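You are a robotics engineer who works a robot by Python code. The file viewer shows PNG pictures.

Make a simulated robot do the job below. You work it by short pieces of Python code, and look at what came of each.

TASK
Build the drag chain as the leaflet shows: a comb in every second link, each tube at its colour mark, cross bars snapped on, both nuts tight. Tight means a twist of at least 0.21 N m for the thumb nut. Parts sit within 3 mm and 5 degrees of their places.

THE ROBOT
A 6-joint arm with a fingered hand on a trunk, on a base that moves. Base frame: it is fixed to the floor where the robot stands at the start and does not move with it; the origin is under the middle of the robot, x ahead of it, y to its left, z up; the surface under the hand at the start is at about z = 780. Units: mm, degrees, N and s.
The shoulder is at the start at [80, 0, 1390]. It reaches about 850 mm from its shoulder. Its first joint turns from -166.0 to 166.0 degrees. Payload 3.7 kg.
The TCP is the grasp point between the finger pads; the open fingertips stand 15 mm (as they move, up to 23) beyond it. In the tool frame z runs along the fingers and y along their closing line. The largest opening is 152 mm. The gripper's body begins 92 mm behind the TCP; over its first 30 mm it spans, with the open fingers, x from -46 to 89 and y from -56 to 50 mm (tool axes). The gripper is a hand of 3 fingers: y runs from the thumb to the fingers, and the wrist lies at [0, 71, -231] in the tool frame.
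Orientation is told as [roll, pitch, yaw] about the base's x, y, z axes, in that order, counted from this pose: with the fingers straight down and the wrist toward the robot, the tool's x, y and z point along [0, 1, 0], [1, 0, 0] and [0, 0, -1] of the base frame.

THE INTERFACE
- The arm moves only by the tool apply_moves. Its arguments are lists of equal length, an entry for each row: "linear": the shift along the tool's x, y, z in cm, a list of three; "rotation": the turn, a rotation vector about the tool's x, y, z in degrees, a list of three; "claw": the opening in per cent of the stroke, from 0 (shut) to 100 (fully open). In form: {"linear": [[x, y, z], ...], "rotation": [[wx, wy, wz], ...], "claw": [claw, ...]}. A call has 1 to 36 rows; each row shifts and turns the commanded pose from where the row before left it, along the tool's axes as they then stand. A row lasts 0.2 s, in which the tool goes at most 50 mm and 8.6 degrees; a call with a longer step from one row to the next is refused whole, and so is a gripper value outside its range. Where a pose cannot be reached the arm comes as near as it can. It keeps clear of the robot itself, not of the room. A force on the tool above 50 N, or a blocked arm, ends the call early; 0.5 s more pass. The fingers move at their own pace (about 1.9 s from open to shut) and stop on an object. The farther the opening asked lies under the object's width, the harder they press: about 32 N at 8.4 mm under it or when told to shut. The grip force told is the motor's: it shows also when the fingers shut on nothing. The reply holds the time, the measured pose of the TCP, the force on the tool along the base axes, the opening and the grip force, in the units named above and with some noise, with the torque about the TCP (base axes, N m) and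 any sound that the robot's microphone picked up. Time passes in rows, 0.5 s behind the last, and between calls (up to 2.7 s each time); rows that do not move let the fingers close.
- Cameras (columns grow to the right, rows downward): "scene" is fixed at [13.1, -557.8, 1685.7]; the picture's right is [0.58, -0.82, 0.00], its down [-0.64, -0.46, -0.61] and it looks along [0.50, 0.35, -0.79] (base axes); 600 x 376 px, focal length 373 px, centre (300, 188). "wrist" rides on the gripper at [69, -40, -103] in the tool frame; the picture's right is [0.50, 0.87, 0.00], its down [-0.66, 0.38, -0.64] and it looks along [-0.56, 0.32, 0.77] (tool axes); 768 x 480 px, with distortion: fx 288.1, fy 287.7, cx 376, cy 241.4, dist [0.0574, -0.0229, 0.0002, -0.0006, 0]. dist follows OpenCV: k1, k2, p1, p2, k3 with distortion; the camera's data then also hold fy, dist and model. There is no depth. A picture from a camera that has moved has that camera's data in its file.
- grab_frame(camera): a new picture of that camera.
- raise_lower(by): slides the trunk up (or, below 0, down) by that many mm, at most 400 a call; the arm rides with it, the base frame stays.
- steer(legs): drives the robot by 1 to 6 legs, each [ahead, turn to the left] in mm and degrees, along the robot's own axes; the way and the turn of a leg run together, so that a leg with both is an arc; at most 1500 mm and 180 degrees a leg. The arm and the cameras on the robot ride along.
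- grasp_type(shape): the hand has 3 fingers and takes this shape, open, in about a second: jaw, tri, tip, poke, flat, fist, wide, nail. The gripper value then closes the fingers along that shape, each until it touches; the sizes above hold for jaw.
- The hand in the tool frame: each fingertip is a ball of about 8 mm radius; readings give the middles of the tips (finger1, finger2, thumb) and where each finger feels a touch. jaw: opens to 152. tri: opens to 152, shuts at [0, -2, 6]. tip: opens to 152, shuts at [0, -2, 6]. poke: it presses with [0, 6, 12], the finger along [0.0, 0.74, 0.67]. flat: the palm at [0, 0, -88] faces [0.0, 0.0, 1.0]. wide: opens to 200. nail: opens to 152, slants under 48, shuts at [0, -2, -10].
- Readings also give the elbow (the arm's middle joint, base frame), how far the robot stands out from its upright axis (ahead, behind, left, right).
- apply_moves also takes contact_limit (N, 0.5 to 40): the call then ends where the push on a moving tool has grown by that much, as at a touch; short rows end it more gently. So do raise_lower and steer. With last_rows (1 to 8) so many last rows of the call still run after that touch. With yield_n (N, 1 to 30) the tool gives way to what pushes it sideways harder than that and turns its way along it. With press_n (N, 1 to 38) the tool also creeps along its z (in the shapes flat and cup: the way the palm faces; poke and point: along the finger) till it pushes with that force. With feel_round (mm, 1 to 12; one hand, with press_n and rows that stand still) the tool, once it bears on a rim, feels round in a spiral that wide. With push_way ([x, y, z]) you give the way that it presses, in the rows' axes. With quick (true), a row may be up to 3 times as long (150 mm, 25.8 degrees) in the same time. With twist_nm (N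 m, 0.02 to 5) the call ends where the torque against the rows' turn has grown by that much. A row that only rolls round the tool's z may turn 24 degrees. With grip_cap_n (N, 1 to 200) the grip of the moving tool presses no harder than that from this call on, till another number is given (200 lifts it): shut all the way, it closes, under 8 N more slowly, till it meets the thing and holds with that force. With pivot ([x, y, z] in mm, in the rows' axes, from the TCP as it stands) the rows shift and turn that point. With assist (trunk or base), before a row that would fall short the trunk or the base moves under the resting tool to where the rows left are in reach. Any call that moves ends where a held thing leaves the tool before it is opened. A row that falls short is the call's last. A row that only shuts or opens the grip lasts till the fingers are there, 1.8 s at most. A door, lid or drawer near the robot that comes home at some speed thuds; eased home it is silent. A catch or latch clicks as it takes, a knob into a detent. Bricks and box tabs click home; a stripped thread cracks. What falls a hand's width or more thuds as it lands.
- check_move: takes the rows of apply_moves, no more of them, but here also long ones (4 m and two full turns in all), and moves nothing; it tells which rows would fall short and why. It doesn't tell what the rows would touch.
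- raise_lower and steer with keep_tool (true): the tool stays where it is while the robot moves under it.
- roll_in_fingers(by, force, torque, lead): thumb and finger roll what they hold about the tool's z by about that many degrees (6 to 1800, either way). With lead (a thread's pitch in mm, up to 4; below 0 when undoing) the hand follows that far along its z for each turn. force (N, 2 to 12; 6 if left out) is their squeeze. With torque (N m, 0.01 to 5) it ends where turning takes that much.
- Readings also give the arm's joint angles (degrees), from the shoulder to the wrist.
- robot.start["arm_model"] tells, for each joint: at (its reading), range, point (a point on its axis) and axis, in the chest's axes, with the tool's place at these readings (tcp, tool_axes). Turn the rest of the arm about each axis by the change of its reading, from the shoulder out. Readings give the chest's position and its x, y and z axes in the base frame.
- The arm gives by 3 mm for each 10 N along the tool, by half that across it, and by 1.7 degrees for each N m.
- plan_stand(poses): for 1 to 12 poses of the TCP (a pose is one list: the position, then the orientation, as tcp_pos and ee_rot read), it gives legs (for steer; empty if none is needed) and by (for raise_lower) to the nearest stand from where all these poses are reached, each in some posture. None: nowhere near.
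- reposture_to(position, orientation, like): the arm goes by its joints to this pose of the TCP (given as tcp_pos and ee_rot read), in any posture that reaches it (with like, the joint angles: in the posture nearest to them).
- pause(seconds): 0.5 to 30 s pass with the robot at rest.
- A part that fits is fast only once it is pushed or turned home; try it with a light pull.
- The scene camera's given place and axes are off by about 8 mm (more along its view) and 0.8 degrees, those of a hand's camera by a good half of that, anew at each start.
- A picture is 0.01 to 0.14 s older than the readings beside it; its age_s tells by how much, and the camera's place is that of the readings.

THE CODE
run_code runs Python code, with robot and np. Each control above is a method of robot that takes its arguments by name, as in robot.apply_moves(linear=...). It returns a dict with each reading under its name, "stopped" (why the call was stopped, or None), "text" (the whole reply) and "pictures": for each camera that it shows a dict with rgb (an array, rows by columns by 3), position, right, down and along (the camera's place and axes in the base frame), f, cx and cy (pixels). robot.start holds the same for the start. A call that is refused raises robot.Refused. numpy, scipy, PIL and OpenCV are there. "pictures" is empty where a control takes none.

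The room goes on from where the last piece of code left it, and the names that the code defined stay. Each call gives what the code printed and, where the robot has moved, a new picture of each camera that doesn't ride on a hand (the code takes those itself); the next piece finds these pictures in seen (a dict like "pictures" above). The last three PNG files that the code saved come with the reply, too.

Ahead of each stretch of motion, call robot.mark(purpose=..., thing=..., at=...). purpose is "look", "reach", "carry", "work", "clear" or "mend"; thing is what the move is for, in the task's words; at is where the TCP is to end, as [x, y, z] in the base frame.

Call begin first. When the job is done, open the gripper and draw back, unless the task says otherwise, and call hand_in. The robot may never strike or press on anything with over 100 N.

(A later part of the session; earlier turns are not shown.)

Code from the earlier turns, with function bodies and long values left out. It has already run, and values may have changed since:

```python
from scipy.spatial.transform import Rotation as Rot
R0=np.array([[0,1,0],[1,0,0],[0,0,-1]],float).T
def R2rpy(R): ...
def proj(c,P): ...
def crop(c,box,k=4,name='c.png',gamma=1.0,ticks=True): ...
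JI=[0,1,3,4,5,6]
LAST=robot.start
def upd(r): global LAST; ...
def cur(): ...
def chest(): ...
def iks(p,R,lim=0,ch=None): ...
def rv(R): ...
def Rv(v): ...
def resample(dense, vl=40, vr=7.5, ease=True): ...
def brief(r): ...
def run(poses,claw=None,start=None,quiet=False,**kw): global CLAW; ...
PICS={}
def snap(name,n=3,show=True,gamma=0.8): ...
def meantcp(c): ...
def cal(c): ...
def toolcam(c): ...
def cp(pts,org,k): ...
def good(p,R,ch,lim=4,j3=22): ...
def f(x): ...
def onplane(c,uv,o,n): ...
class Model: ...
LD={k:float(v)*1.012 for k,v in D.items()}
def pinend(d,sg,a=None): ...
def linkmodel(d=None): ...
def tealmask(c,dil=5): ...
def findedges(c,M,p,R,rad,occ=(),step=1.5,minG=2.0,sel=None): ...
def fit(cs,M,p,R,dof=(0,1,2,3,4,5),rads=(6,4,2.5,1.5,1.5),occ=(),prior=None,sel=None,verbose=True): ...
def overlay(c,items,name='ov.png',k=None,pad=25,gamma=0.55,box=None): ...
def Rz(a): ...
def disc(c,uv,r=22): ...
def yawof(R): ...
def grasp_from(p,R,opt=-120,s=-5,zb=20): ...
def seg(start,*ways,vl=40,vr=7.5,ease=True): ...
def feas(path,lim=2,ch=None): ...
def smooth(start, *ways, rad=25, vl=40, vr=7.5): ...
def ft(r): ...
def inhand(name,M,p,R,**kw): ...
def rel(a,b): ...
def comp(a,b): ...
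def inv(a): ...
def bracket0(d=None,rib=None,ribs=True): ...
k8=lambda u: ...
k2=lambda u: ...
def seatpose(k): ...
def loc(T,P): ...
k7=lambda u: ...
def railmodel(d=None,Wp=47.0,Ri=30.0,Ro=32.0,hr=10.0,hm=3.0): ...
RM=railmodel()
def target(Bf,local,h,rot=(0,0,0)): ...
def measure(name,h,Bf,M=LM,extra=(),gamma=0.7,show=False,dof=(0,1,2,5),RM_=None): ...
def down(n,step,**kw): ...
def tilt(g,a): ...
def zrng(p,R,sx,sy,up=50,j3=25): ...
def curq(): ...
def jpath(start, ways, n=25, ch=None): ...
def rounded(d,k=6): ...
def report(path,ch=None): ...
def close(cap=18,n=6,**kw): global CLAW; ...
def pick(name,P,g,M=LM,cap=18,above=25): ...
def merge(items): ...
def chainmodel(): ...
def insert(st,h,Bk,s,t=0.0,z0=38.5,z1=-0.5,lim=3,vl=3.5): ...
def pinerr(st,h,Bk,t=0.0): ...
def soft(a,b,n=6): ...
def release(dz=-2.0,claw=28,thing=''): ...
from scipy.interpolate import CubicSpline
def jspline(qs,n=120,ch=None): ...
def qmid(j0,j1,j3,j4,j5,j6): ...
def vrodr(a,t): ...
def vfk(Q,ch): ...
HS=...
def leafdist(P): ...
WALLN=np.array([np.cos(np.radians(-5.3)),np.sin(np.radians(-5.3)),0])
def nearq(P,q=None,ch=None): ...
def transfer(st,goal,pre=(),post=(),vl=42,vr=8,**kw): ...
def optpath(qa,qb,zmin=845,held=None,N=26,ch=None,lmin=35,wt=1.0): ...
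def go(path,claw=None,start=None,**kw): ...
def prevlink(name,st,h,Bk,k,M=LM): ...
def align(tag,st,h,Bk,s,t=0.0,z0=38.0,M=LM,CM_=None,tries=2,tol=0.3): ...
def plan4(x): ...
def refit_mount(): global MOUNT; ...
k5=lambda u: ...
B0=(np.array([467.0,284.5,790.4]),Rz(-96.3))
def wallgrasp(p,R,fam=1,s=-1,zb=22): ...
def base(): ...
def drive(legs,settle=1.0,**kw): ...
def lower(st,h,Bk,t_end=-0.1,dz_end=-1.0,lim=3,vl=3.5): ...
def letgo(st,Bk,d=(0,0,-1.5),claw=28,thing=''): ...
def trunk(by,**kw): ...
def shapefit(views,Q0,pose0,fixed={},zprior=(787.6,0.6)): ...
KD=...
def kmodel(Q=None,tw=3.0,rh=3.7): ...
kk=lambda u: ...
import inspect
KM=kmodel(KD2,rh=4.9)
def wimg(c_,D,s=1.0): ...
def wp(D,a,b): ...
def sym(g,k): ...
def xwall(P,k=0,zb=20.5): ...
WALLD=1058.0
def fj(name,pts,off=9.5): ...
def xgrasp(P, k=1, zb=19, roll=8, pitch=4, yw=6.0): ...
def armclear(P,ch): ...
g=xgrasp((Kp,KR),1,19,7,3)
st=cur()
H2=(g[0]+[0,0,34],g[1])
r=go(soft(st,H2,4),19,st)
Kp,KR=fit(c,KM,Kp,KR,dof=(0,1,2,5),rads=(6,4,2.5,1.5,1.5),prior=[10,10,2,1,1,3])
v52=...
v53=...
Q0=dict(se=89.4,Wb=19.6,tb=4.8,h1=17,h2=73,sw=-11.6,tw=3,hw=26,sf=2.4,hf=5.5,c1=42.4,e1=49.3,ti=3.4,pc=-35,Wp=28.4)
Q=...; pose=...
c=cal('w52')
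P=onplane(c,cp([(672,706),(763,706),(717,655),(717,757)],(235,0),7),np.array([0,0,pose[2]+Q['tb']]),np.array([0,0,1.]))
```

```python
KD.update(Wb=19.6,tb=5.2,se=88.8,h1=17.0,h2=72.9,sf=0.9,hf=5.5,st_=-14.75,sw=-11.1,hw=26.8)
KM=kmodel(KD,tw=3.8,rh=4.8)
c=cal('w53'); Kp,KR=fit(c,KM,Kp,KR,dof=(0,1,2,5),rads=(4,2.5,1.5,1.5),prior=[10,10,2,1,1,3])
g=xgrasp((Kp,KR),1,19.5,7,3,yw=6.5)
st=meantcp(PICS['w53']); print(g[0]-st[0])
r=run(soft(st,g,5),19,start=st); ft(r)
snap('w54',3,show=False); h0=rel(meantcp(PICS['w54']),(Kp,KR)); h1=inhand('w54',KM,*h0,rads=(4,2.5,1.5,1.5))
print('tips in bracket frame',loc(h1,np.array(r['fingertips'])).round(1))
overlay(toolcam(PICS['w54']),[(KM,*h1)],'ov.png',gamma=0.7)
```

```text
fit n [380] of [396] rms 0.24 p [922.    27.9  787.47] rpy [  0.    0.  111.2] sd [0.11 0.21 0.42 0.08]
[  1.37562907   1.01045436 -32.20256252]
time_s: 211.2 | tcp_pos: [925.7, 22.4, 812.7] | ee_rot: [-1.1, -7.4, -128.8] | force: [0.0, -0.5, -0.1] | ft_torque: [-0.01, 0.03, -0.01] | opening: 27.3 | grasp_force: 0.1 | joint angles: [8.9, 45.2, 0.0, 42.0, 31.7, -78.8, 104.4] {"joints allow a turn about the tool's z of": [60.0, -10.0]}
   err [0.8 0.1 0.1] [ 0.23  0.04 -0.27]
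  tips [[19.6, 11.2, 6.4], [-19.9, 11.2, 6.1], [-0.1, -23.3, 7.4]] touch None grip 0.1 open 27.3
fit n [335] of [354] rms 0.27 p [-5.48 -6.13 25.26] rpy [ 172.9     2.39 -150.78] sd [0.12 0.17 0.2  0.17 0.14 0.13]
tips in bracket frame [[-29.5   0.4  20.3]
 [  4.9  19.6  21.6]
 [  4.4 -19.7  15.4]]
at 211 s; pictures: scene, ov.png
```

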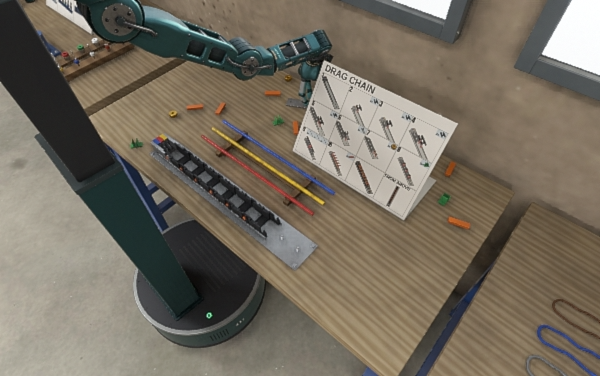

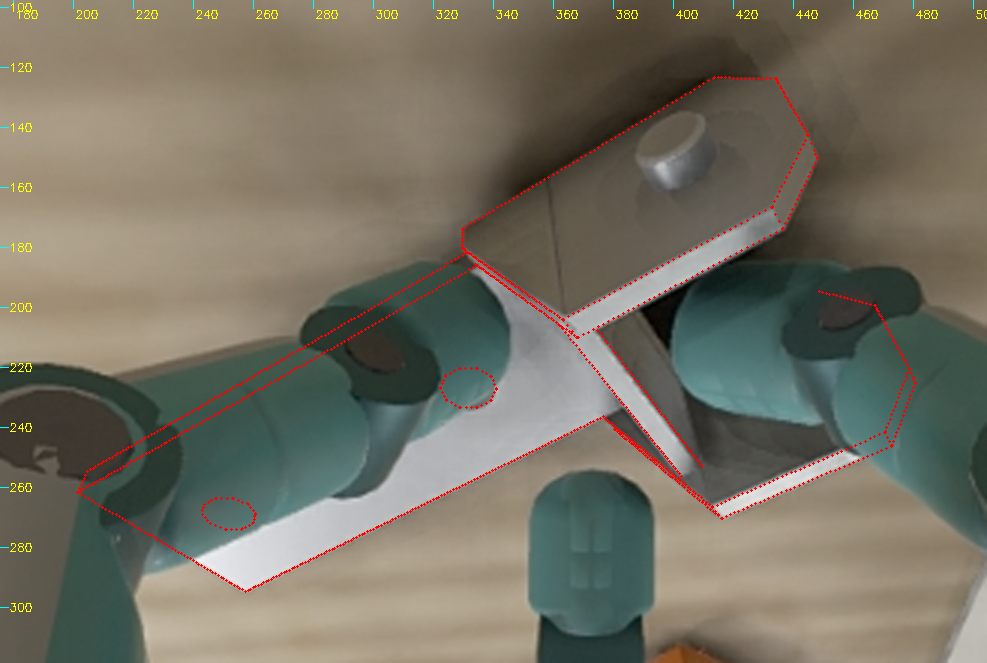

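```python
r=close(22)
snap('w54g',4,show=False); h=inhand('w54g',KM,*h1,rads=(10,6,4,2.5,1.5,1.5)); print('shift',(h1[1].T@(h[0]-h1[0])).round(2),rv(h1[1].T@h[1]).round(2))
print('tips in bracket frame',loc(h,np.array(r['fingertips'])).round(1))
overlay(toolcam(PICS['w54g']),[(KM,*h)],'ov.png',gamma=0.7)
```

```text
time_s: 214.1 | tcp_pos: [925.8, 24.1, 814.2] | ee_rot: [-1.0, -7.4, -128.9] | force: [-0.1, 0.5, 0.3] | ft_torque: [-0.02, 0.0, 0.04] | opening: 1.9 | grasp_force: 14.8 | joint angles: [9.0, 45.1, 0.0, 42.4, 31.7, -79.1, 104.5] {'mean force': [-0.02, -0.32, 0.12], 'touch': [[6.0, 2.8, 4.5], None, None], "joints allow a turn about the tool's z of": [60.0, -10.0]}
  tips [[10.8, 6.5, 5.7], [-5.9, 3.2, 4.5], [0.6, -5.7, 6.3]] touch [[6.0, 2.8, 4.5], None, None] grip 14.8 open 1.9
fit n [285] of [334] rms 0.26 p [-7.21 -6.47 24.45] rpy [ 172.94    2.01 -150.11] sd [0.14 0.18 0.23 0.21 0.19 0.14]
shift [1.72 0.45 0.8 ] [ 0.01  0.45 -0.62]
tips in bracket frame [[-21.4  -0.1  19.6]
 [ -5.3   5.2  20.9]
 [ -6.5  -5.5  17.9]]
at 214 s; pictures: scene, ov.png
```

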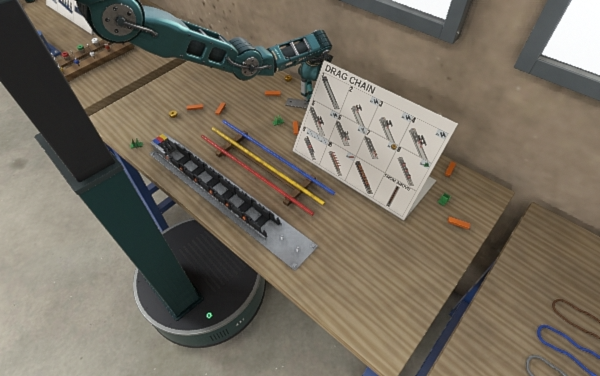

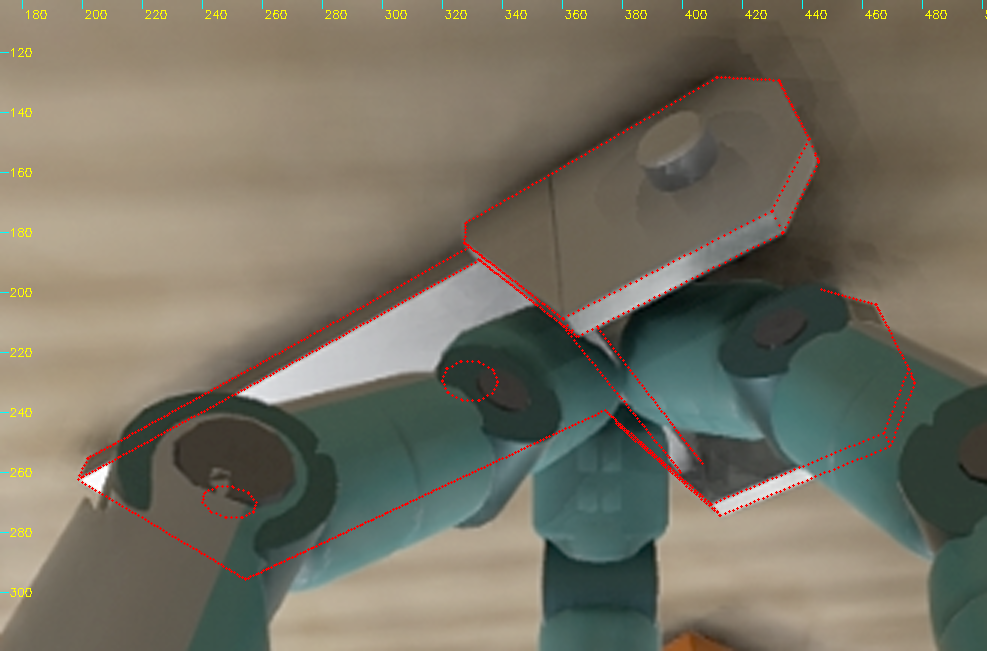

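```python
st=meantcp(PICS['w54g'])
goal=target(B0,[489.6,0,40],h)
robot.mark(purpose='carry',thing='end bracket',at=target(B0,[489.6,0,0],h)[0].round(1).tolist())
up=(st[0]+[-4,2,40],st[1])
r=run(soft(st,up,5),0,start=st); ft(r)
snap('w55',4,show=False); h2=inhand('w55',KM,*h,rads=(10,6,4,2.5,1.5,1.5)); print('shift',(h[1].T@(h2[0]-h[0])).round(2),rv(h[1].T@h2[1]).round(2))
print('tips in bracket frame',loc(h2,np.array(r['fingertips'])).round(1))
overlay(toolcam(PICS['w55']),[(KM,*h2)],'ov.png',gamma=0.7)
```

```text
time_s: 215.7 | tcp_pos: [922.3, 24.2, 853.3] | ee_rot: [-1.0, -7.5, -128.9] | force: [-0.3, -0.5, -3.9] | ft_torque: [-0.03, -0.05, 0.06] | opening: 1.9 | grasp_force: 21.6 | joint angles: [8.8, 42.9, 0.0, 55.7, 31.0, -88.4, 110.4] {'touch': [[6.5, 2.9, 6.4], None, None], "joints allow a turn about the tool's z of": [60.0, -30.0]}
   err [ 0.2 -0.8  0.3] [-0.08  0.07 -0.04]
  tips [[10.4, 6.4, 5.1], [-5.2, 3.3, 4.5], [0.6, -5.7, 6.3]] touch [[6.5, 2.9, 6.4], None, None] grip 21.6 open 1.9
fit n [139] of [344] rms 0.35 p [-6.15 -4.96 23.26] rpy [ 171.33    0.84 -148.97] sd [0.21 0.38 0.43 0.49 0.29 0.24]
shift [-1.63  0.62  1.34] [-1.64  1.32 -0.97]
tips in bracket frame [[-19.8  -1.6  18.4]
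 [ -4.8   3.7  19.6]
 [ -5.2  -6.6  16.2]]
at 216 s; pictures: scene, ov.png
```

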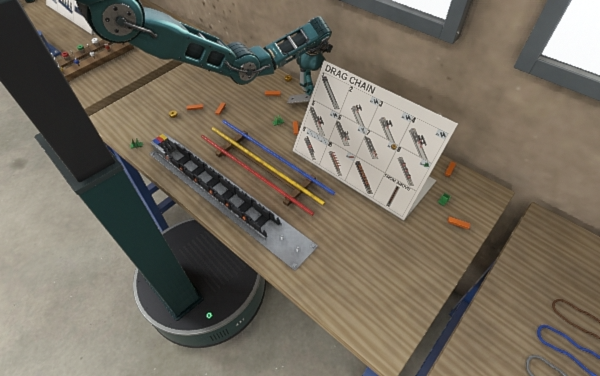

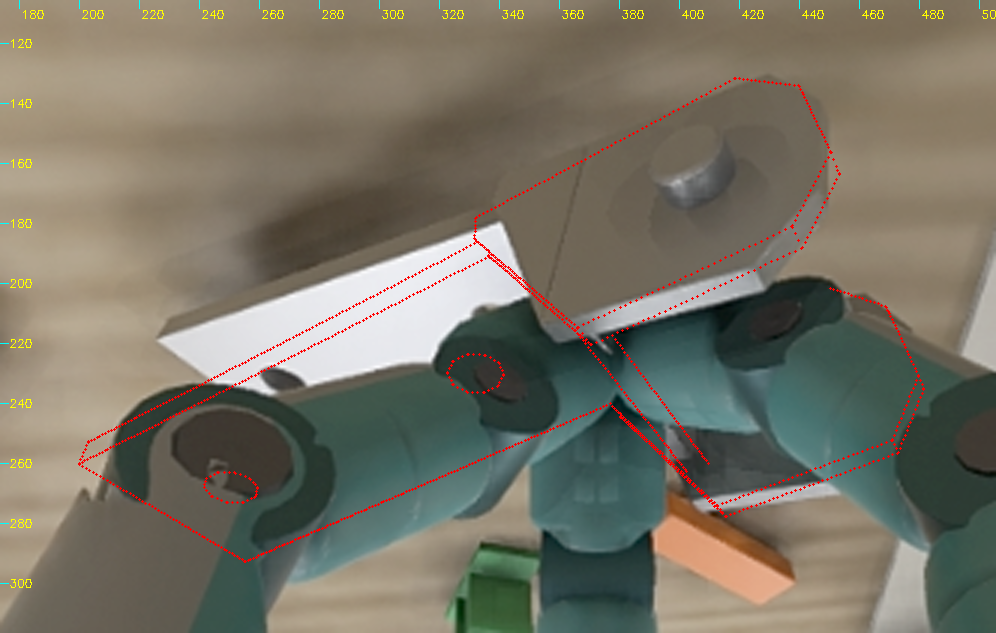

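```python
def pitchit(h,a,piv=np.array([-13,0,19.])):
    R=h[1]@Rv([0,a,0]); return h[0]+h[1]@piv-R@piv,R
for a in (10,15,20):
    hh=inhand('w55',KM,*pitchit(h,a),rads=(8,5,3,2,1.5)); print(a,rv(h[1].T@hh[1]).round(1))
h2=inhand('w55',KM,*pitchit(h,15),rads=(8,5,3,2,1.5))
print('tips in bracket frame',loc(h2,np.array(r['fingertips'])).round(1))
Kw=comp(meantcp(PICS['w55']),h2); print('corner z',(np.array([[88.8,19.6,0],[88.8,-19.6,0],[-43,22,0]])@Kw[1].T+Kw[0]).round(1))
overlay(toolcam(PICS['w55']),[(KM,*h2)],'ov.png',gamma=0.7)
```

```text
fit n [183] of [357] rms 0.38 p [-0.72 -5.8  23.67] rpy [ 173.77   -8.94 -147.74] sd [0.24 0.32 0.36 0.37 0.27 0.21]
10 [ 1.  11.2 -1.1]
fit n [305] of [327] rms 0.22 p [ 0.21 -3.6  27.28] rpy [ 171.06  -14.99 -147.54] sd [0.17 0.18 0.19 0.18 0.11 0.11]
15 [-1.6 17.2 -0.2]
fit n [306] of [327] rms 0.22 p [ 0.21 -3.6  27.29] rpy [ 171.05  -14.99 -147.54] sd [0.17 0.18 0.19 0.18 0.11 0.11]
20 [-1.6 17.2 -0.2]
fit n [305] of [327] rms 0.22 p [ 0.21 -3.6  27.28] rpy [ 171.06  -14.99 -147.54] sd [0.17 0.18 0.19 0.18 0.11 0.11]
tips in bracket frame [[-19.2   0.2  18.1]
 [ -5.1   5.2  23.3]
 [ -4.7  -5.1  19.9]]
corner z [[874.3  96.9 796.7]
 [910.9 111.  797.9]
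 [916.2 -21.3 837.5]]
at 216 s; pictures: ov.png
```

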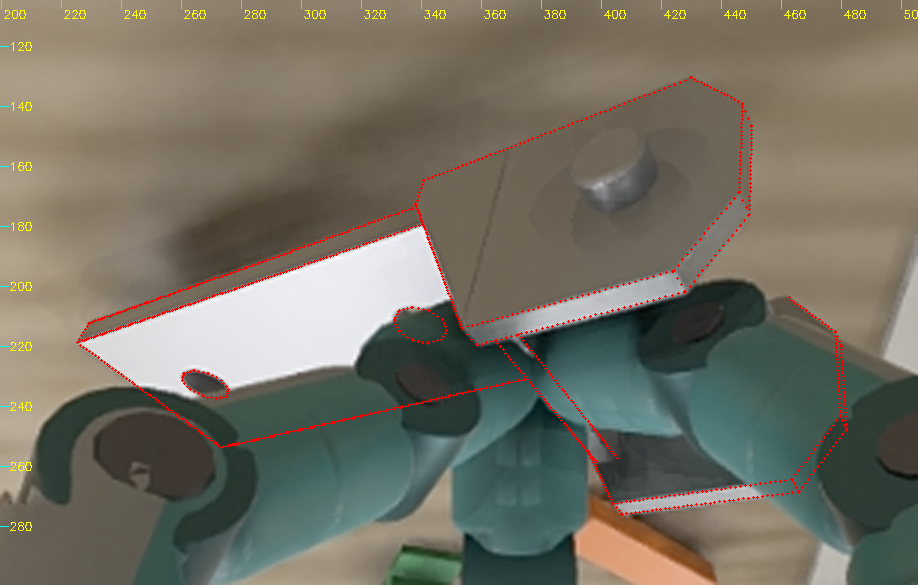

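```python
snap('w56',4,show=False); h3=inhand('w56',KM,*h2,rads=(5,3,2,1.5)); print(rv(h2[1].T@h3[1]).round(2),(h2[1].T@(h3[0]-h2[0])).round(2))
print('tips in bracket frame',loc(h3,np.array(LAST['fingertips'])).round(1))
held=np.array([[88.8,19.6,0],[88.8,-19.6,0],[-49,23,10],[-49,-23,10],[-43,23,0],[-43,-23,0]])@h3[1].T+h3[0]
goal=target(B0,[489.6,0,48],h3); print(goal[0].round(),R2rpy(goal[1]).round(1),armclear(goal,chest()),armclear(target(B0,[489.6,0,0],h3),chest()))
st=meantcp(PICS['w56'])
path=transfer(st,goal,zmin=850,held=held,lmin=45,vl=30,vr=6)
for p_ in path[::2]:
    Kw=comp(p_,h3); print(p_[0].round(),R2rpy(p_[1]).round(),'gravity in bracket',(Kw[1].T@[0,0,-1]).round(2),armclear(p_,chest())[0][3:])
```

```text
fit n [309] of [328] rms 0.22 p [ 0.21 -3.6  27.28] rpy [ 171.05  -14.99 -147.54] sd [0.17 0.18 0.19 0.18 0.11 0.11]
[-0. -0. -0.] [-0. -0.  0.]
tips in bracket frame [[-19.2   0.2  18.1]
 [ -5.1   5.2  23.3]
 [ -4.7  -5.1  19.9]]
[ 413. -193.  864.] [-17.4   0.3  24.9] [([70.0, 0.0, 0.0, 122.0, -33.0, -93.0, -112.0], 'wrist', [449.0, -100.0, 1084.0], 'leaf-axis', np.float64(360.0), 'leaf hand', np.float64(249.0), 'wall', np.float64(541.0))] [([70.0, -2.0, 0.0, 114.0, -34.0, -84.0, -106.0], 'wrist', [449.0, -100.0, 1036.0], 'leaf-axis', np.float64(339.0), 'leaf hand', np.float64(234.0), 'wall', np.float64(541.0))]
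low z [797, 820, 841, 850, 850, 850, 850, 850, 850, 850, 851, 850, 852, 854, 853] leaf 33.0 wall 15.0 elbow z 971.0 tilt 62.0 q [  -2.  -13.   56.  -36. -110. -112.] [ 70.  43. 135.  31. -88. 111.]
rows 35 feasible True
[920.  24. 860.] [   1.   -8. -127.] gravity in bracket [ 0.34  0.03 -0.94] ('leaf-axis', np.float64(96.0), 'leaf hand', np.float64(38.0), 'wall', np.float64(18.0))
[909.  22. 891.] [   8.  -13. -120.] gravity in bracket [ 0.47  0.02 -0.88] ('leaf-axis', np.float64(126.0), 'leaf hand', np.float64(66.0), 'wall', np.float64(40.0))
[892.  21. 919.] [  16.  -18. -115.] gravity in bracket [ 0.61 -0.   -0.79] ('leaf-axis', np.float64(161.0), 'leaf hand', np.float64(86.0), 'wall', np.float64(72.0))
[868.  21. 939.] [  24.  -25. -111.] gravity in bracket [ 0.73 -0.05 -0.68] ('leaf-axis', np.float64(197.0), 'leaf hand', np.float64(82.0), 'wall', np.float64(113.0))
[837.  20. 947.] [  30.  -33. -108.] gravity in bracket [ 0.81 -0.14 -0.56] ('leaf-axis', np.float64(232.0), 'leaf hand', np.float64(66.0), 'wall', np.float64(159.0))
[802.  18. 949.] [  33.  -42. -103.] gravity in bracket [ 0.84 -0.28 -0.47] ('leaf-axis', np.float64(265.0), 'leaf hand', np.float64(58.0), 'wall', np.float64(207.0))
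[769.  11. 947.] [ 30. -51. -94.] gravity in bracket [ 0.8  -0.43 -0.42] ('leaf-axis', np.float64(288.0), 'leaf hand', np.float64(59.0), 'wall', np.float64(251.0))
[742.  -1. 940.] [ 19. -59. -79.] gravity in bracket [ 0.71 -0.57 -0.41] ('leaf-axis', np.float64(297.0), 'leaf hand', np.float64(62.0), 'wall', np.float64(278.0))
[722. -15. 931.] [  0. -62. -56.] gravity in bracket [ 0.58 -0.68 -0.44] ('leaf-axis', np.float64(297.0), 'leaf hand', np.float64(57.0), 'wall', np.float64(296.0))
[700. -30. 920.] [-19. -59. -32.] gravity in bracket [ 0.44 -0.74 -0.5 ] ('leaf-axis', np.float64(295.0), 'leaf hand', np.float64(53.0), 'wall', np.float64(316.0))
[677. -46. 908.] [-31. -53. -16.] gravity in bracket [ 0.29 -0.75 -0.59] ('leaf-axis', np.float64(291.0), 'leaf hand', np.float64(54.0), 'wall', np.float64(339.0))
[649. -63. 897.] [-36. -44.  -5.] gravity in bracket [ 0.16 -0.71 -0.68] ('leaf-axis', np.float64(289.0), 'leaf hand', np.float64(65.0), 'wall', np.float64(368.0))
[615. -83. 888.] [-36. -34.   1.] gravity in bracket [ 0.06 -0.62 -0.78] ('leaf-axis', np.float64(290.0), 'leaf hand', np.float64(88.0), 'wall', np.float64(403.0))
[ 574. -105.  884.] [-33. -24.   6.] gravity in bracket [-0.   -0.48 -0.88] ('leaf-axis', np.float64(296.0), 'leaf hand', np.float64(122.0), 'wall', np.float64(446.0))
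[ 526. -133.  884.] [-29. -15.  10.] gravity in bracket [-0.03 -0.32 -0.95] ('leaf-axis', np.float64(313.0), 'leaf hand', np.float64(165.0), 'wall', np.float64(476.0))
[ 475. -162.  886.] [-24.  -7.  16.] gravity in bracket [-0.04 -0.17 -0.98] ('leaf-axis', np.float64(338.0), 'leaf hand', np.float64(210.0), 'wall', np.float64(503.0))
[ 425. -188.  872.] [-19.  -1.  23.] gravity in bracket [-0.01 -0.03 -1.  ] ('leaf-axis', np.float64(358.0), 'leaf hand', np.float64(243.0), 'wall', np.float64(533.0))
[ 413. -193.  864.] [-17.   0.  25.] gravity in bracket [ 0. -0. -1.] ('leaf-axis', np.float64(360.0), 'leaf hand', np.float64(249.0), 'wall', np.float64(541.0))
at 216 s; pictures: none, as the robot has not moved
```

```python
print(JI)
o,A=chest(); S=o+A@np.array([80,0,0])
for zc in (1313,1380,1430,1478):
    ch=(np.array([o[0],o[1],zc]),A); best=[]
    for z in (860,880,900):
        bb=None
        for r_ in range(100,560,20):
            for tl in range(0,60,2):
                az=-50; R=Rz(az)@Rv([0,-tl,0])@R0; p=np.array([S[0]+r_*np.cos(np.radians(az)),S[1]+r_*np.sin(np.radians(az)),z])
                qs=good(p,R,ch,3,15)
                if qs:
                    if bb is None or tl<bb[0]: bb=(tl,r_,qs[0].round().tolist())
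                    break
        best.append((z,bb))
    print(zc,best)
```

```text
[0, 1, 3, 4, 5, 6]
1313 [(860, (38, 540, [38.0, 29.0, 0.0, 81.0, 0.0, -112.0, 0.0])), (880, (44, 540, [38.0, 25.0, 0.0, 89.0, 0.0, -110.0, 0.0])), (900, (48, 540, [38.0, 24.0, 0.0, 95.0, 0.0, -110.0, 0.0]))]
1380 [(860, (4, 480, [38.0, 53.0, 0.0, 22.0, 0.0, -110.0, 0.0])), (880, (6, 500, [38.0, 56.0, 0.0, 19.0, 0.0, -109.0, 0.0])), (900, (14, 540, [38.0, 54.0, 0.0, 28.0, 0.0, -109.0, 0.0]))]
1430 [(860, (2, 440, [38.0, 46.0, 0.0, 23.0, 0.0, -107.0, 0.0])), (880, (4, 460, [38.0, 47.0, 0.0, 27.0, 0.0, -110.0, 0.0])), (900, (6, 480, [38.0, 49.0, 0.0, 28.0, 0.0, -111.0, 0.0]))]
1478 [(860, (0, 380, [38.0, 33.0, 0.0, 37.0, 0.0, -110.0, 0.0])), (880, (0, 400, [38.0, 37.0, 0.0, 35.0, 0.0, -112.0, 0.0])), (900, (0, 420, [38.0, 42.0, 0.0, 30.0, 0.0, -111.0, 0.0]))]
at 216 s; pictures: none, as the robot has not moved
```

```python
src=inspect.getsource(optpath).replace("def optpath(qa,qb,zmin=845,held=None,N=26,ch=None,lmin=35,wt=1.0):","def optpath(qa,qb,zmin=845,held=None,N=26,ch=None,lmin=35,wt=1.0,wg=0.0):")
src=src.replace("wt*np.maximum(0,tl-15)/25,","wt*np.maximum(0,tl-15)/25,wg*(R[:,2,:]-(ends[1][0,2,:]*(1-u[:,None])+ends[1][1,2,:]*u[:,None])).ravel(),")
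OPTSRC=src; exec(src)
def nearq(P,q=None,ch=None):
    q=curq() if q is None else q; s=[a for a in iks(*P,-1,ch) if a[5]<0] or iks(*P,-1,ch)
    return min(s,key=lambda a:np.abs(a-q).max())
M1=(np.array([812.,105,885]),Rz(28)@st[1])
ch2=(np.array([o[0],o[1],1465.]),A)
print(armclear(M1,chest()),armclear(M1,ch2))
print(armclear(goal,ch2),armclear(target(B0,[489.6,0,0],h3),ch2))
d=optpath(nearq(M1,ch=ch2),nearq(goal,ch=ch2),zmin=838,held=held,ch=ch2,lmin=40,wg=25)
for p_ in d[::10]:
    Kw=comp(p_,h3); print(p_[0].round(),R2rpy(p_[1]).round(),'gravity in bracket',(Kw[1].T@[0,0,-1]).round(2),armclear(p_,ch2)[0][0],armclear(p_,ch2)[0][3:7])
```

```text
[] [([4.0, 20.0, 0.0, 71.0, 32.0, -94.0, 87.0], 'wrist', [808.0, 65.0, 1123.0], 'leaf-axis', np.float64(164.0), 'leaf hand', np.float64(104.0), 'wall', np.float64(145.0))]
[([70.0, -3.0, 0.0, 93.0, -37.0, -65.0, -92.0], 'wrist', [449.0, -100.0, 1084.0], 'leaf-axis', np.float64(362.0), 'leaf hand', np.float64(249.0), 'wall', np.float64(541.0))] [([70.0, -1.0, 0.0, 80.0, -41.0, -57.0, -84.0], 'wrist', [449.0, -100.0, 1036.0], 'leaf-axis', np.float64(339.0), 'leaf hand', np.float64(234.0), 'wall', np.float64(541.0))]
low z [829, 842, 849, 851, 847, 839, 837, 837, 838, 840, 840, 839, 838, 838, 838] leaf 8.0 wall 142.0 elbow z 1122.0 tilt 18.0 q [   0.   -3.   33.  -41. -115.  -92.] [ 70.  39.  93.  33. -65.  87.]
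[812. 105. 885.] [  -1.   -7. -101.] gravity in bracket [ 0.31  0.03 -0.95] [4.0, 20.0, 0.0, 71.0, 32.0, -94.0, 87.0] ('leaf-axis', np.float64(164.0), 'leaf hand', np.float64(104.0))
[817. 117. 896.] [ -2.  -7. -97.] gravity in bracket [ 0.29  0.03 -0.96] [2.0, 22.0, 0.0, 70.0, 33.0, -97.0, 87.0] ('leaf-axis', np.float64(174.0), 'leaf hand', np.float64(114.0))
[818. 127. 901.] [ -3.  -6. -94.] gravity in bracket [ 0.27  0.02 -0.96] [1.0, 23.0, 0.0, 70.0, 33.0, -99.0, 86.0] ('leaf-axis', np.float64(181.0), 'leaf hand', np.float64(121.0))
[813. 128. 901.] [ -4.  -6. -91.] gravity in bracket [ 0.25  0.02 -0.97] [1.0, 23.0, 0.0, 69.0, 33.0, -101.0, 85.0] ('leaf-axis', np.float64(181.0), 'leaf hand', np.float64(121.0))
[799. 117. 895.] [ -5.  -5. -90.] gravity in bracket [ 0.23  0.02 -0.97] [3.0, 22.0, 0.0, 69.0, 33.0, -103.0, 81.0] ('leaf-axis', np.float64(168.0), 'leaf hand', np.float64(108.0))
[770.  82. 884.] [ -7.  -4. -89.] gravity in bracket [ 0.19  0.02 -0.98] [9.0, 21.0, 0.0, 68.0, 32.0, -107.0, 76.0] ('leaf-axis', np.float64(134.0), 'leaf hand', np.float64(74.0))
[706.   7. 869.] [-14.  -2. -90.] gravity in bracket [ 0.06 -0.   -1.  ] [21.0, 23.0, 0.0, 59.0, 27.0, -113.0, 66.0] ('leaf-axis', np.float64(99.0), 'leaf hand', np.float64(31.0))
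[ 625. -124.  867.] [-16.  -1. -88.] gravity in bracket [ 0.04 -0.01 -1.  ] [40.0, 33.0, 0.0, 41.0, 12.0, -113.0, 42.0] ('leaf-axis', np.float64(150.0), 'leaf hand', np.float64(27.0))
[ 576. -212.  877.] [-11.  -3. -70.] gravity in bracket [ 0.13  0.   -0.99] [50.0, 39.0, 0.0, 33.0, -4.0, -110.0, 12.0] ('leaf-axis', np.float64(201.0), 'leaf hand', np.float64(89.0))
[ 528. -248.  879.] [-11.  -3. -49.] gravity in bracket [ 0.13  0.01 -0.99] [55.0, 37.0, 0.0, 37.0, -20.0, -107.0, -14.0] ('leaf-axis', np.float64(233.0), 'leaf hand', np.float64(132.0))
[ 491. -262.  877.] [-12.  -2. -32.] gravity in bracket [ 0.11  0.01 -0.99] [58.0, 31.0, 0.0, 48.0, -31.0, -103.0, -34.0] ('leaf-axis', np.float64(259.0), 'leaf hand', np.float64(169.0))
[ 463. -260.  873.] [-13.  -2. -18.] gravity in bracket [ 0.08  0.01 -1.  ] [61.0, 24.0, 0.0, 59.0, -37.0, -97.0, -49.0] ('leaf-axis', np.float64(282.0), 'leaf hand', np.float64(200.0))
[ 443. -250.  871.] [-14.  -1.  -6.] gravity in bracket [ 0.06  0.   -1.  ] [63.0, 16.0, 0.0, 70.0, -41.0, -90.0, -62.0] ('leaf-axis', np.float64(304.0), 'leaf hand', np.float64(224.0))
[ 430. -233.  868.] [-15.  -1.   6.] gravity in bracket [ 0.04  0.   -1.  ] [65.0, 9.0, 0.0, 79.0, -41.0, -82.0, -73.0] ('leaf-axis', np.float64(325.0), 'leaf hand', np.float64(239.0))
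[ 420. -214.  866.] [-16.  -0.  16.] gravity in bracket [ 0.02  0.   -1.  ] [68.0, 2.0, 0.0, 87.0, -40.0, -73.0, -83.0] ('leaf-axis', np.float64(345.0), 'leaf hand', np.float64(245.0))
at 216 s; pictures: none, as the robot has not moved
```

```python
def Kpose(p,yaw,pitch,h): return np.array(p,float),Rz(yaw)@Rv([0,pitch,0])@h[1].T
from scipy.spatial.transform import RotationSpline
def spl(ws,n=160):
    P=np.array([w[0] for w in ws]); d=[0]
    for a,b in zip(ws[:-1],ws[1:]): d.append(d[-1]+np.hypot(np.linalg.norm(b[0]-a[0]),4*np.linalg.norm(rv(a[1].T@b[1]))))
    u=np.linspace(0,d[-1],n); Rs=RotationSpline(d,Rot.from_matrix([w[1] for w in ws]))(u).as_matrix()
    return list(zip(CubicSpline(d,P,bc_type='natural')(u),Rs))
def audit(d,ch=None,held=None,q0=None,step=1):
    ch=ch or chest(); q=nearq(d[0],q0,ch); Q=[]
    for p_ in d[::step]:
        s_=[a for a in iks(*p_,-30,ch)]
        if not s_: print('no ik',p_[0].round()); continue
        q=min(s_,key=lambda a:np.abs(a-q).max()); Q.append(q)
    Q=np.array(Q); pts=HS if held is None else np.vstack([HS,np.c_[held,np.zeros(len(held))]])
    P=np.array([p_[0]+pts[:,:3]@p_[1].T for p_ in d])
    print('q min',Q.min(0)[JI].round(),'max',Q.max(0)[JI].round(),'jump',np.abs(np.diff(Q,axis=0)).max().round(1),'leaf',(leafdist(P)-pts[:,3]).min().round(),'wall',(WALLD-P@WALLN-pts[:,3]).min().round(),'low',(P[...,2]-pts[:,3]).min(1)[::max(1,len(d)//10)].round().astype(int).tolist())
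    return Q
M1=Kpose([790,70,878],113,12,h3)
d1=spl([st,Kpose([880,38,868],112,15.5,h3),M1]); audit(d1,held=held)
audit(d1[-2:],ch2,held)
def way2(M1,h,goal): return spl([M1,Kpose([645,-15,880],113,5,h),Kpose([545,-190,880],124,2,h),Kpose([485,-250,877],178,1,h),Kpose([437,-237,870],234,0,h),goal])
d2=way2(M1,h3,goal); Q=audit(d2,ch2,held)
```

```text
q min [   9.   22.   56.   31. -113.  111.] max [ 11.  43.  98.  38. -88. 124.] jump 0.4 leaf 31.0 wall 15.0 low [797, 803, 810, 815, 820, 823, 826, 828, 830, 831]
q min [ 11.  19.  69.  35. -87. 105.] max [ 11.  19.  70.  35. -87. 105.] jump 0.3 leaf 67.0 wall 143.0 low [832, 832]
no ik [ 539. -201.  880.]
no ik [ 537. -205.  880.]
no ik [ 535. -208.  880.]
no ik [ 533. -211.  880.]
no ik [ 532. -214.  880.]
no ik [ 530. -216.  880.]
no ik [ 528. -219.  880.]
no ik [ 526. -221.  880.]
no ik [ 525. -224.  879.]
no ik [ 523. -226.  879.]
no ik [ 521. -228.  879.]
no ik [ 520. -230.  879.]
no ik [ 518. -231.  879.]
no ik [ 517. -233.  879.]
no ik [ 515. -235.  879.]
no ik [ 513. -236.  879.]
no ik [ 512. -237.  879.]
no ik [ 510. -239.  879.]
no ik [ 509. -240.  879.]
no ik [ 507. -241.  879.]
no ik [ 506. -242.  879.]
no ik [ 504. -243.  879.]
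no ik [ 503. -244.  878.]
no ik [ 502. -244.  878.]
no ik [ 500. -245.  878.]
no ik [ 499. -246.  878.]
no ik [ 497. -246.  878.]
no ik [ 496. -247.  878.]
no ik [ 495. -247.  878.]
no ik [ 493. -248.  878.]
no ik [ 492. -248.  878.]
no ik [ 491. -249.  878.]
no ik [ 489. -249.  877.]
no ik [ 488. -249.  877.]
no ik [ 486. -250.  877.]
q min [  11.   -3.  -27.  -43. -115.  -92.] max [ 70.  61.  93.  37. -65. 105.] jump 82.0 leaf 25.0 wall 144.0 low [832, 840, 847, 850, 851, 850, 850, 848, 846, 842]
at 216 s; pictures: none, as the robot has not moved
```

```python
M1=Kpose([790,72,882],113,14,h3)
d1=spl([st,Kpose([880,38,870],112,16,h3),M1]); audit(d1,held=held)
def way2(M1,h,goal,p0=14): return spl([M1,Kpose([645,-15,886],113,p0-2,h),Kpose([555,-185,888],128,p0-3,h),Kpose([495,-238,885],180,p0-5,h),Kpose([442,-232,876],234,3,h),goal])
d2=way2(M1,h3,goal); Q=audit(d2,ch2,held); print(Q[::12].round())
```

```text
q min [   9.   22.   56.   31. -113.  111.] max [ 10.  43. 100.  36. -88. 124.] jump 0.4 leaf 32.0 wall 15.0 low [797, 804, 810, 816, 821, 825, 827, 829, 831, 832]
q min [  10.   -3.   44.  -41. -116.  -92.] max [ 70.  35.  93.  34. -65. 106.] jump 1.7 leaf 39.0 wall 146.0 low [833, 837, 841, 843, 844, 844, 844, 845, 846, 843]
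[[  10.   18.    0.   73.   33.  -87.  106.]
 [  19.   10.    0.   85.   34.  -95.  101.]
 [  30.    6.    0.   90.   34. -103.   93.]
 [  43.    8.    0.   87.   32. -111.   81.]
 [  52.   16.    0.   77.   28. -115.   68.]
 [  57.   25.    0.   62.   21. -116.   52.]
 [  59.   33.    0.   49.   12. -115.   34.]
 [  60.   35.    0.   44.    0. -115.   15.]
 [  60.   33.    0.   48.  -12. -115.   -5.]
 [  60.   28.    0.   55.  -24. -112.  -24.]
 [  60.   23.    0.   63.  -34. -106.  -42.]
 [  61.   16.    0.   73.  -40.  -97.  -58.]
 [  64.    7.    0.   83.  -41.  -85.  -72.]
 [  69.   -1.    0.   91.  -39.  -69.  -88.]]
at 216 s; pictures: none, as the robot has not moved
```

```python
path=resample(d1,20,4); print(len(path))
r=go(path,0,st,grip_cap_n=32); ft(r)
r=upd(robot.raise_lower(by=float(1474-chest()[0][2]),keep_tool=True)); brief(r); print(chest()[0])
snap('w57',4,show=False); h4=inhand('w57',KM,*h3,rads=(8,5,3,2,1.5)); print(rv(h3[1].T@h4[1]).round(2),(h3[1].T@(h4[0]-h3[0])).round(2))
print('tips in bracket frame',loc(h4,np.array(LAST['fingertips'])).round(1))
overlay(toolcam(PICS['w57']),[(KM,*h4)],'ov.png',gamma=0.7)
```

```text
9
time_s: 218.1 | tcp_pos: [788.6, 71.6, 882.7] | ee_rot: [-5.3, -7.2, -125.9] | force: [0.3, -0.5, -3.1] | ft_torque: [-0.02, 0.0, 0.01] | opening: 1.8 | grasp_force: 32.5 | joint angles: [10.4, 21.8, 0.0, 100.6, 36.5, -113.5, 123.5] {'touch': [[5.8, 3.0, 5.8], None, None], "joints allow a turn about the tool's z of": [60.0, 0.0]}
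   err [-1.4 -0.4  0.7] [-0.3   0.13  0.57]
  tips [[10.6, 6.1, 3.3], [-5.7, 2.4, 5.4], [0.1, -5.3, 5.4]] touch [[5.8, 3.0, 5.8], None, None] grip 32.5 open 1.8
time_s: 220.9 | tcp_pos: [787.3, 71.9, 881.3] | ee_rot: [-5.3, -7.2, -126.0] | force: [-0.5, 0.2, -2.9] | ft_torque: [-0.03, -0.04, -0.01] | opening: 1.8 | grasp_force: 32.2 | joint angles: [10.3, 17.8, 0.0, 71.7, 33.1, -86.2, 104.7] {'touch': [[5.6, 3.3, 5.9], None, None]}
[ 333.2  192.1 1470.5]
fit n [308] of [314] rms 0.22 p [ 0.27 -4.28 27.11] rpy [ 170.28  -14.47 -147.68] sd [0.15 0.16 0.18 0.18 0.11 0.1 ]
[-0.81 -0.54  0.05] [ 0.26 -0.64  0.15]
tips in bracket frame [[-19.8  -0.1  19.8]
 [ -4.    5.1  22.6]
 [ -4.8  -4.3  20.8]]
at 221 s; pictures: scene, ov.png
```

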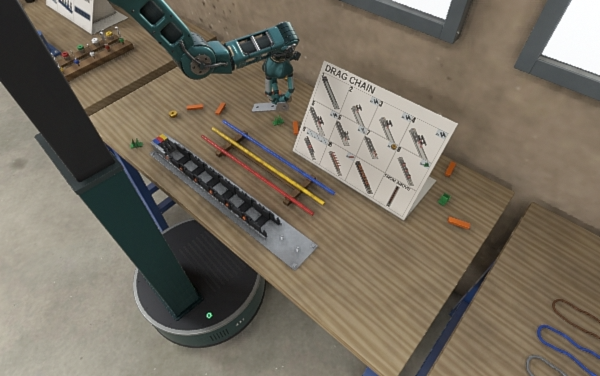

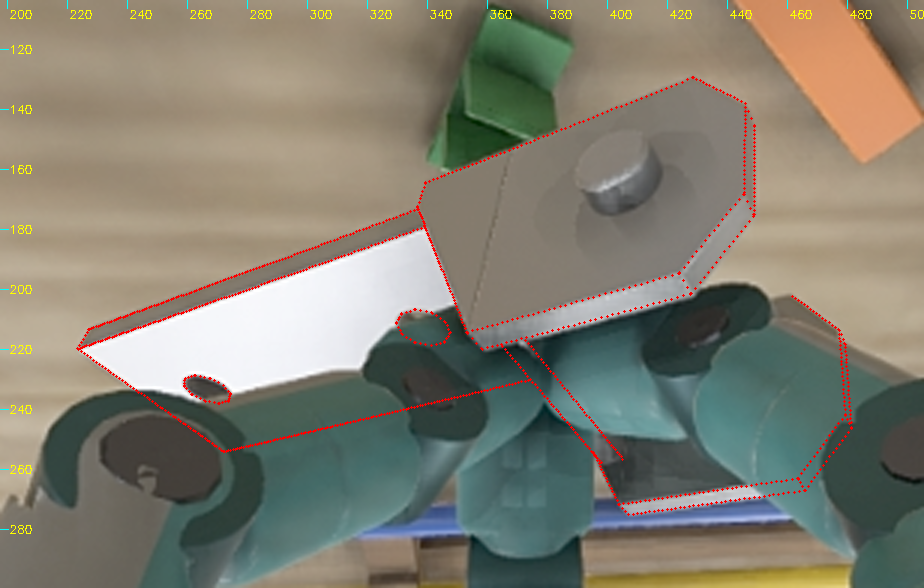

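```python
def studmodel(s1=506.6,s2=562.6,r=4,H=16.5):
    so=[];ed=[]
    for s_ in (s1,s2):
        a=np.linspace(0,2*np.pi,13); top=[(s_+r*np.cos(x),r*np.sin(x),H) for x in a]; bot=[(s_+r*np.cos(x),r*np.sin(x),0) for x in a]
        so.append(np.array(top[:-1]+bot[:-1])); ed+=list(zip(top[:-1],top[1:]))+list(zip(bot[:-1],bot[1:]))
    return Model(so,ed)
SM=studmodel(); ims=[]
for n in PICS:
    if 'tcp' not in PICS[n]: continue
    c=cal(n); uv=proj(c,np.array([[506.6,0,8],[562.6,0,8]])@B0[1].T+B0[0]); d=np.linalg.norm(c['position']-(B0[1]@[530,0,0]+B0[0]))
    m=tealmask(c); vis=[(0<u<768 and 0<v<480 and m[int(v),int(u)]>0) for u,v in uv]
    if any(vis) and d<330: print(n,uv.round().tolist(),vis,round(d))
```

```text
w5 [[603.0, 219.0], [598.0, 156.0]] [np.False_, np.True_] 267
w6 [[679.0, 281.0], [690.0, 211.0]] [np.False_, np.True_] 232
w8 [[634.0, 302.0], [560.0, 280.0]] [np.False_, np.True_] 231
w8b [[635.0, 302.0], [560.0, 280.0]] [np.False_, np.True_] 231
w48 [[496.0, 45.0], [593.0, -103.0]] [np.True_, np.False_] 194
w49_0 [[487.0, 45.0], [581.0, -105.0]] [np.True_, np.False_] 191
w49_1 [[485.0, 47.0], [578.0, -103.0]] [np.True_, np.False_] 190
w49c [[488.0, 43.0], [582.0, -109.0]] [np.True_, np.False_] 191
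w50 [[524.0, 46.0], [649.0, -141.0]] [np.True_, np.False_] 158
w51 [[523.0, 47.0], [648.0, -140.0]] [np.True_, np.False_] 158
at 221 s; pictures: none, as the robot has not moved
```

```python
CM6=chainmodel()
for n,o_ in (('w49_1','ov.png'),('w51','ov2.png')):
    c=cal(n); Bf=fit(c,CM6 if n=='w51' else RM,*B0,dof=(0,1,2,5),rads=(4,2.5,1.5,1.5),prior=[2,3,3,1,1,1])
    uv=proj(c,Bf[1]@[506.6,0,8]+Bf[0]).astype(int)
    overlay(c,[(SM,*Bf),(CM6,*Bf)],o_,k=6,box=(uv[0]-130,0,uv[0]+60,170),gamma=0.7)
```

```text
fit n [1145] of [1322] rms 0.34 p [466.68 284.34 791.16] rpy [  0.     0.   -96.15] sd [1.41 0.13 0.19 0.02]
fit n [1608] of [1842] rms 0.29 p [467.12 283.89 790.34] rpy [  0.     0.   -96.25] sd [0.06 0.11 0.09 0.02]
at 221 s; pictures: ov.png, ov2.png
```

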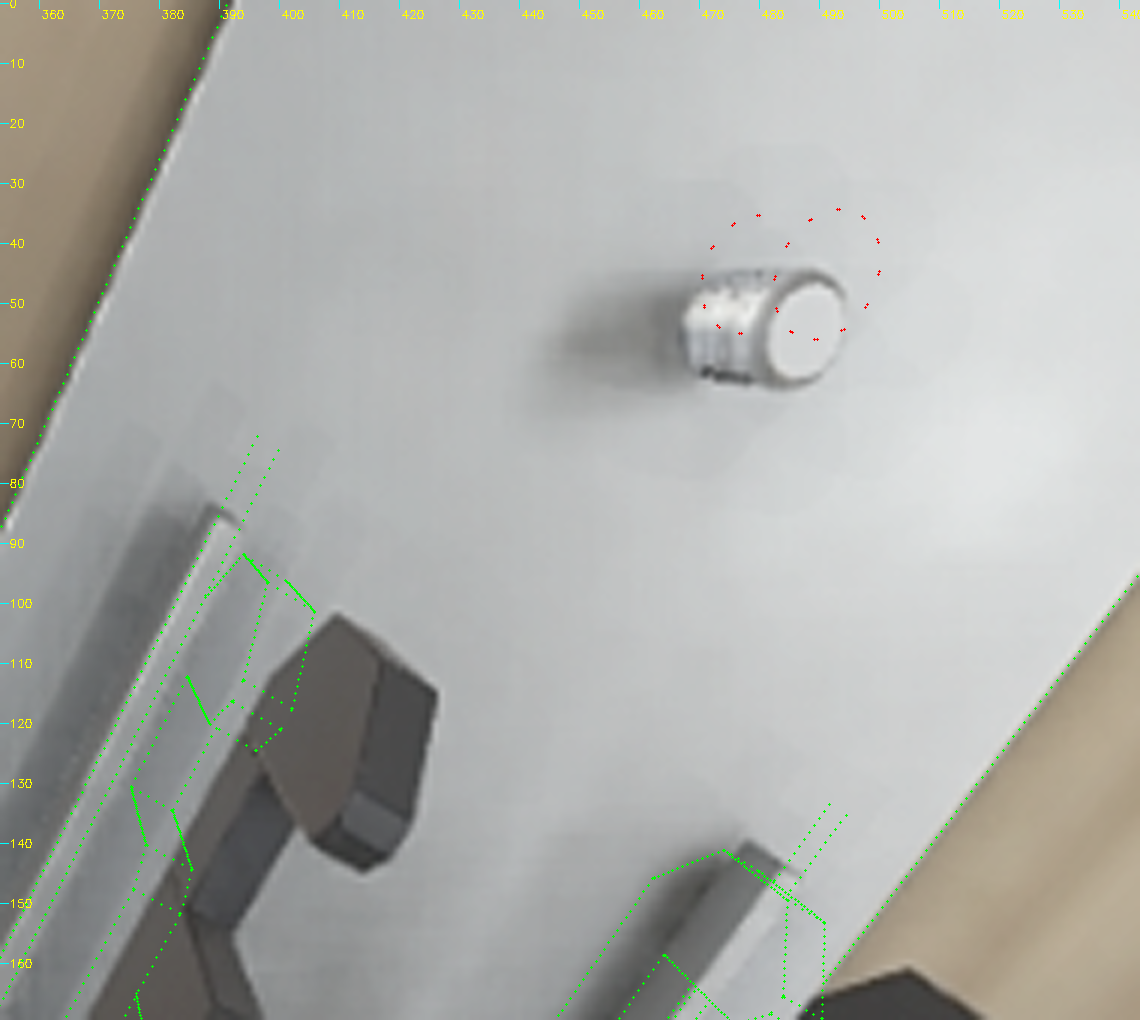

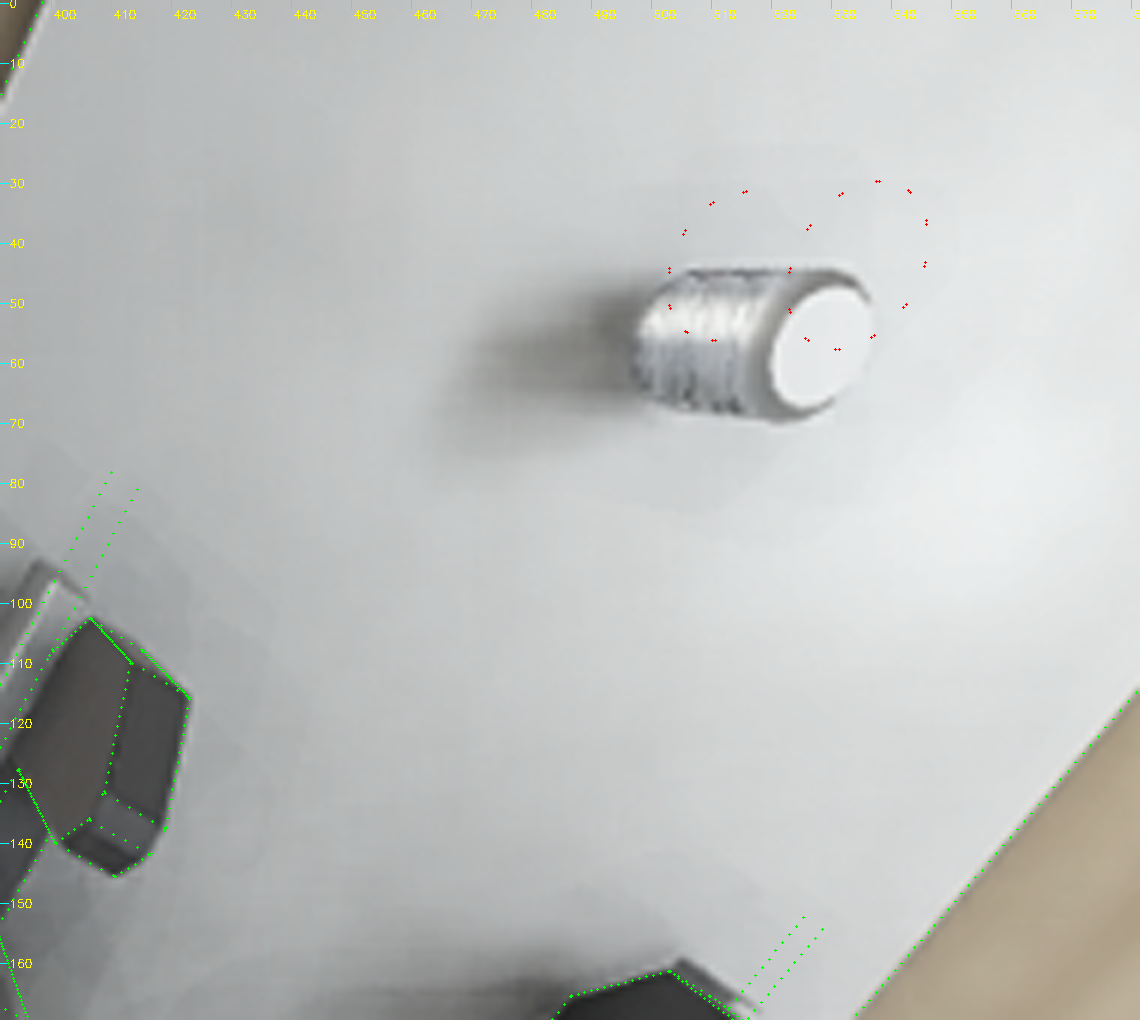

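```python
def pinring(r=4.5,pc=-35.1,Wp=28.2):
    a=np.linspace(0,2*np.pi,25); ed=[]; so=[]
    for sg in (1,-1):
        q=[(pc+r*np.cos(x),sg*Wp,17.44+r*np.sin(x)) for x in a]; q2=[(pc+r*np.cos(x),sg*23.5,17.44+r*np.sin(x)) for x in a]
        ed+=list(zip(q[:-1],q[1:]))+list(zip(q2[:-1],q2[1:])); so.append(np.array(q[:-1]+q2[:-1]))
    return Model(so,ed)
overlay(toolcam(PICS['w54']),[(pinring(4.5),*h1),(KM,*h1)],'ov.png',k=12,box=(355,115,455,190),gamma=0.7)
c=cal('w51'); Bf=fit(c,CM6,*B0,dof=(0,1,2,5),rads=(4,2.5,1.5,1.5),prior=[2,3,3,1,1,1])
overlay(c,[(CM6,*Bf)],'ov2.png',k=3,box=(150,0,700,420),gamma=0.5)
crop(PICS['w53'],(205,385,520,460),5,'c.png',0.6)
```

```text
fit n [1608] of [1842] rms 0.29 p [467.12 283.89 790.34] rpy [  0.     0.   -96.25] sd [0.06 0.11 0.09 0.02]
at 221 s; pictures: ov.png, ov2.png, c.png
```

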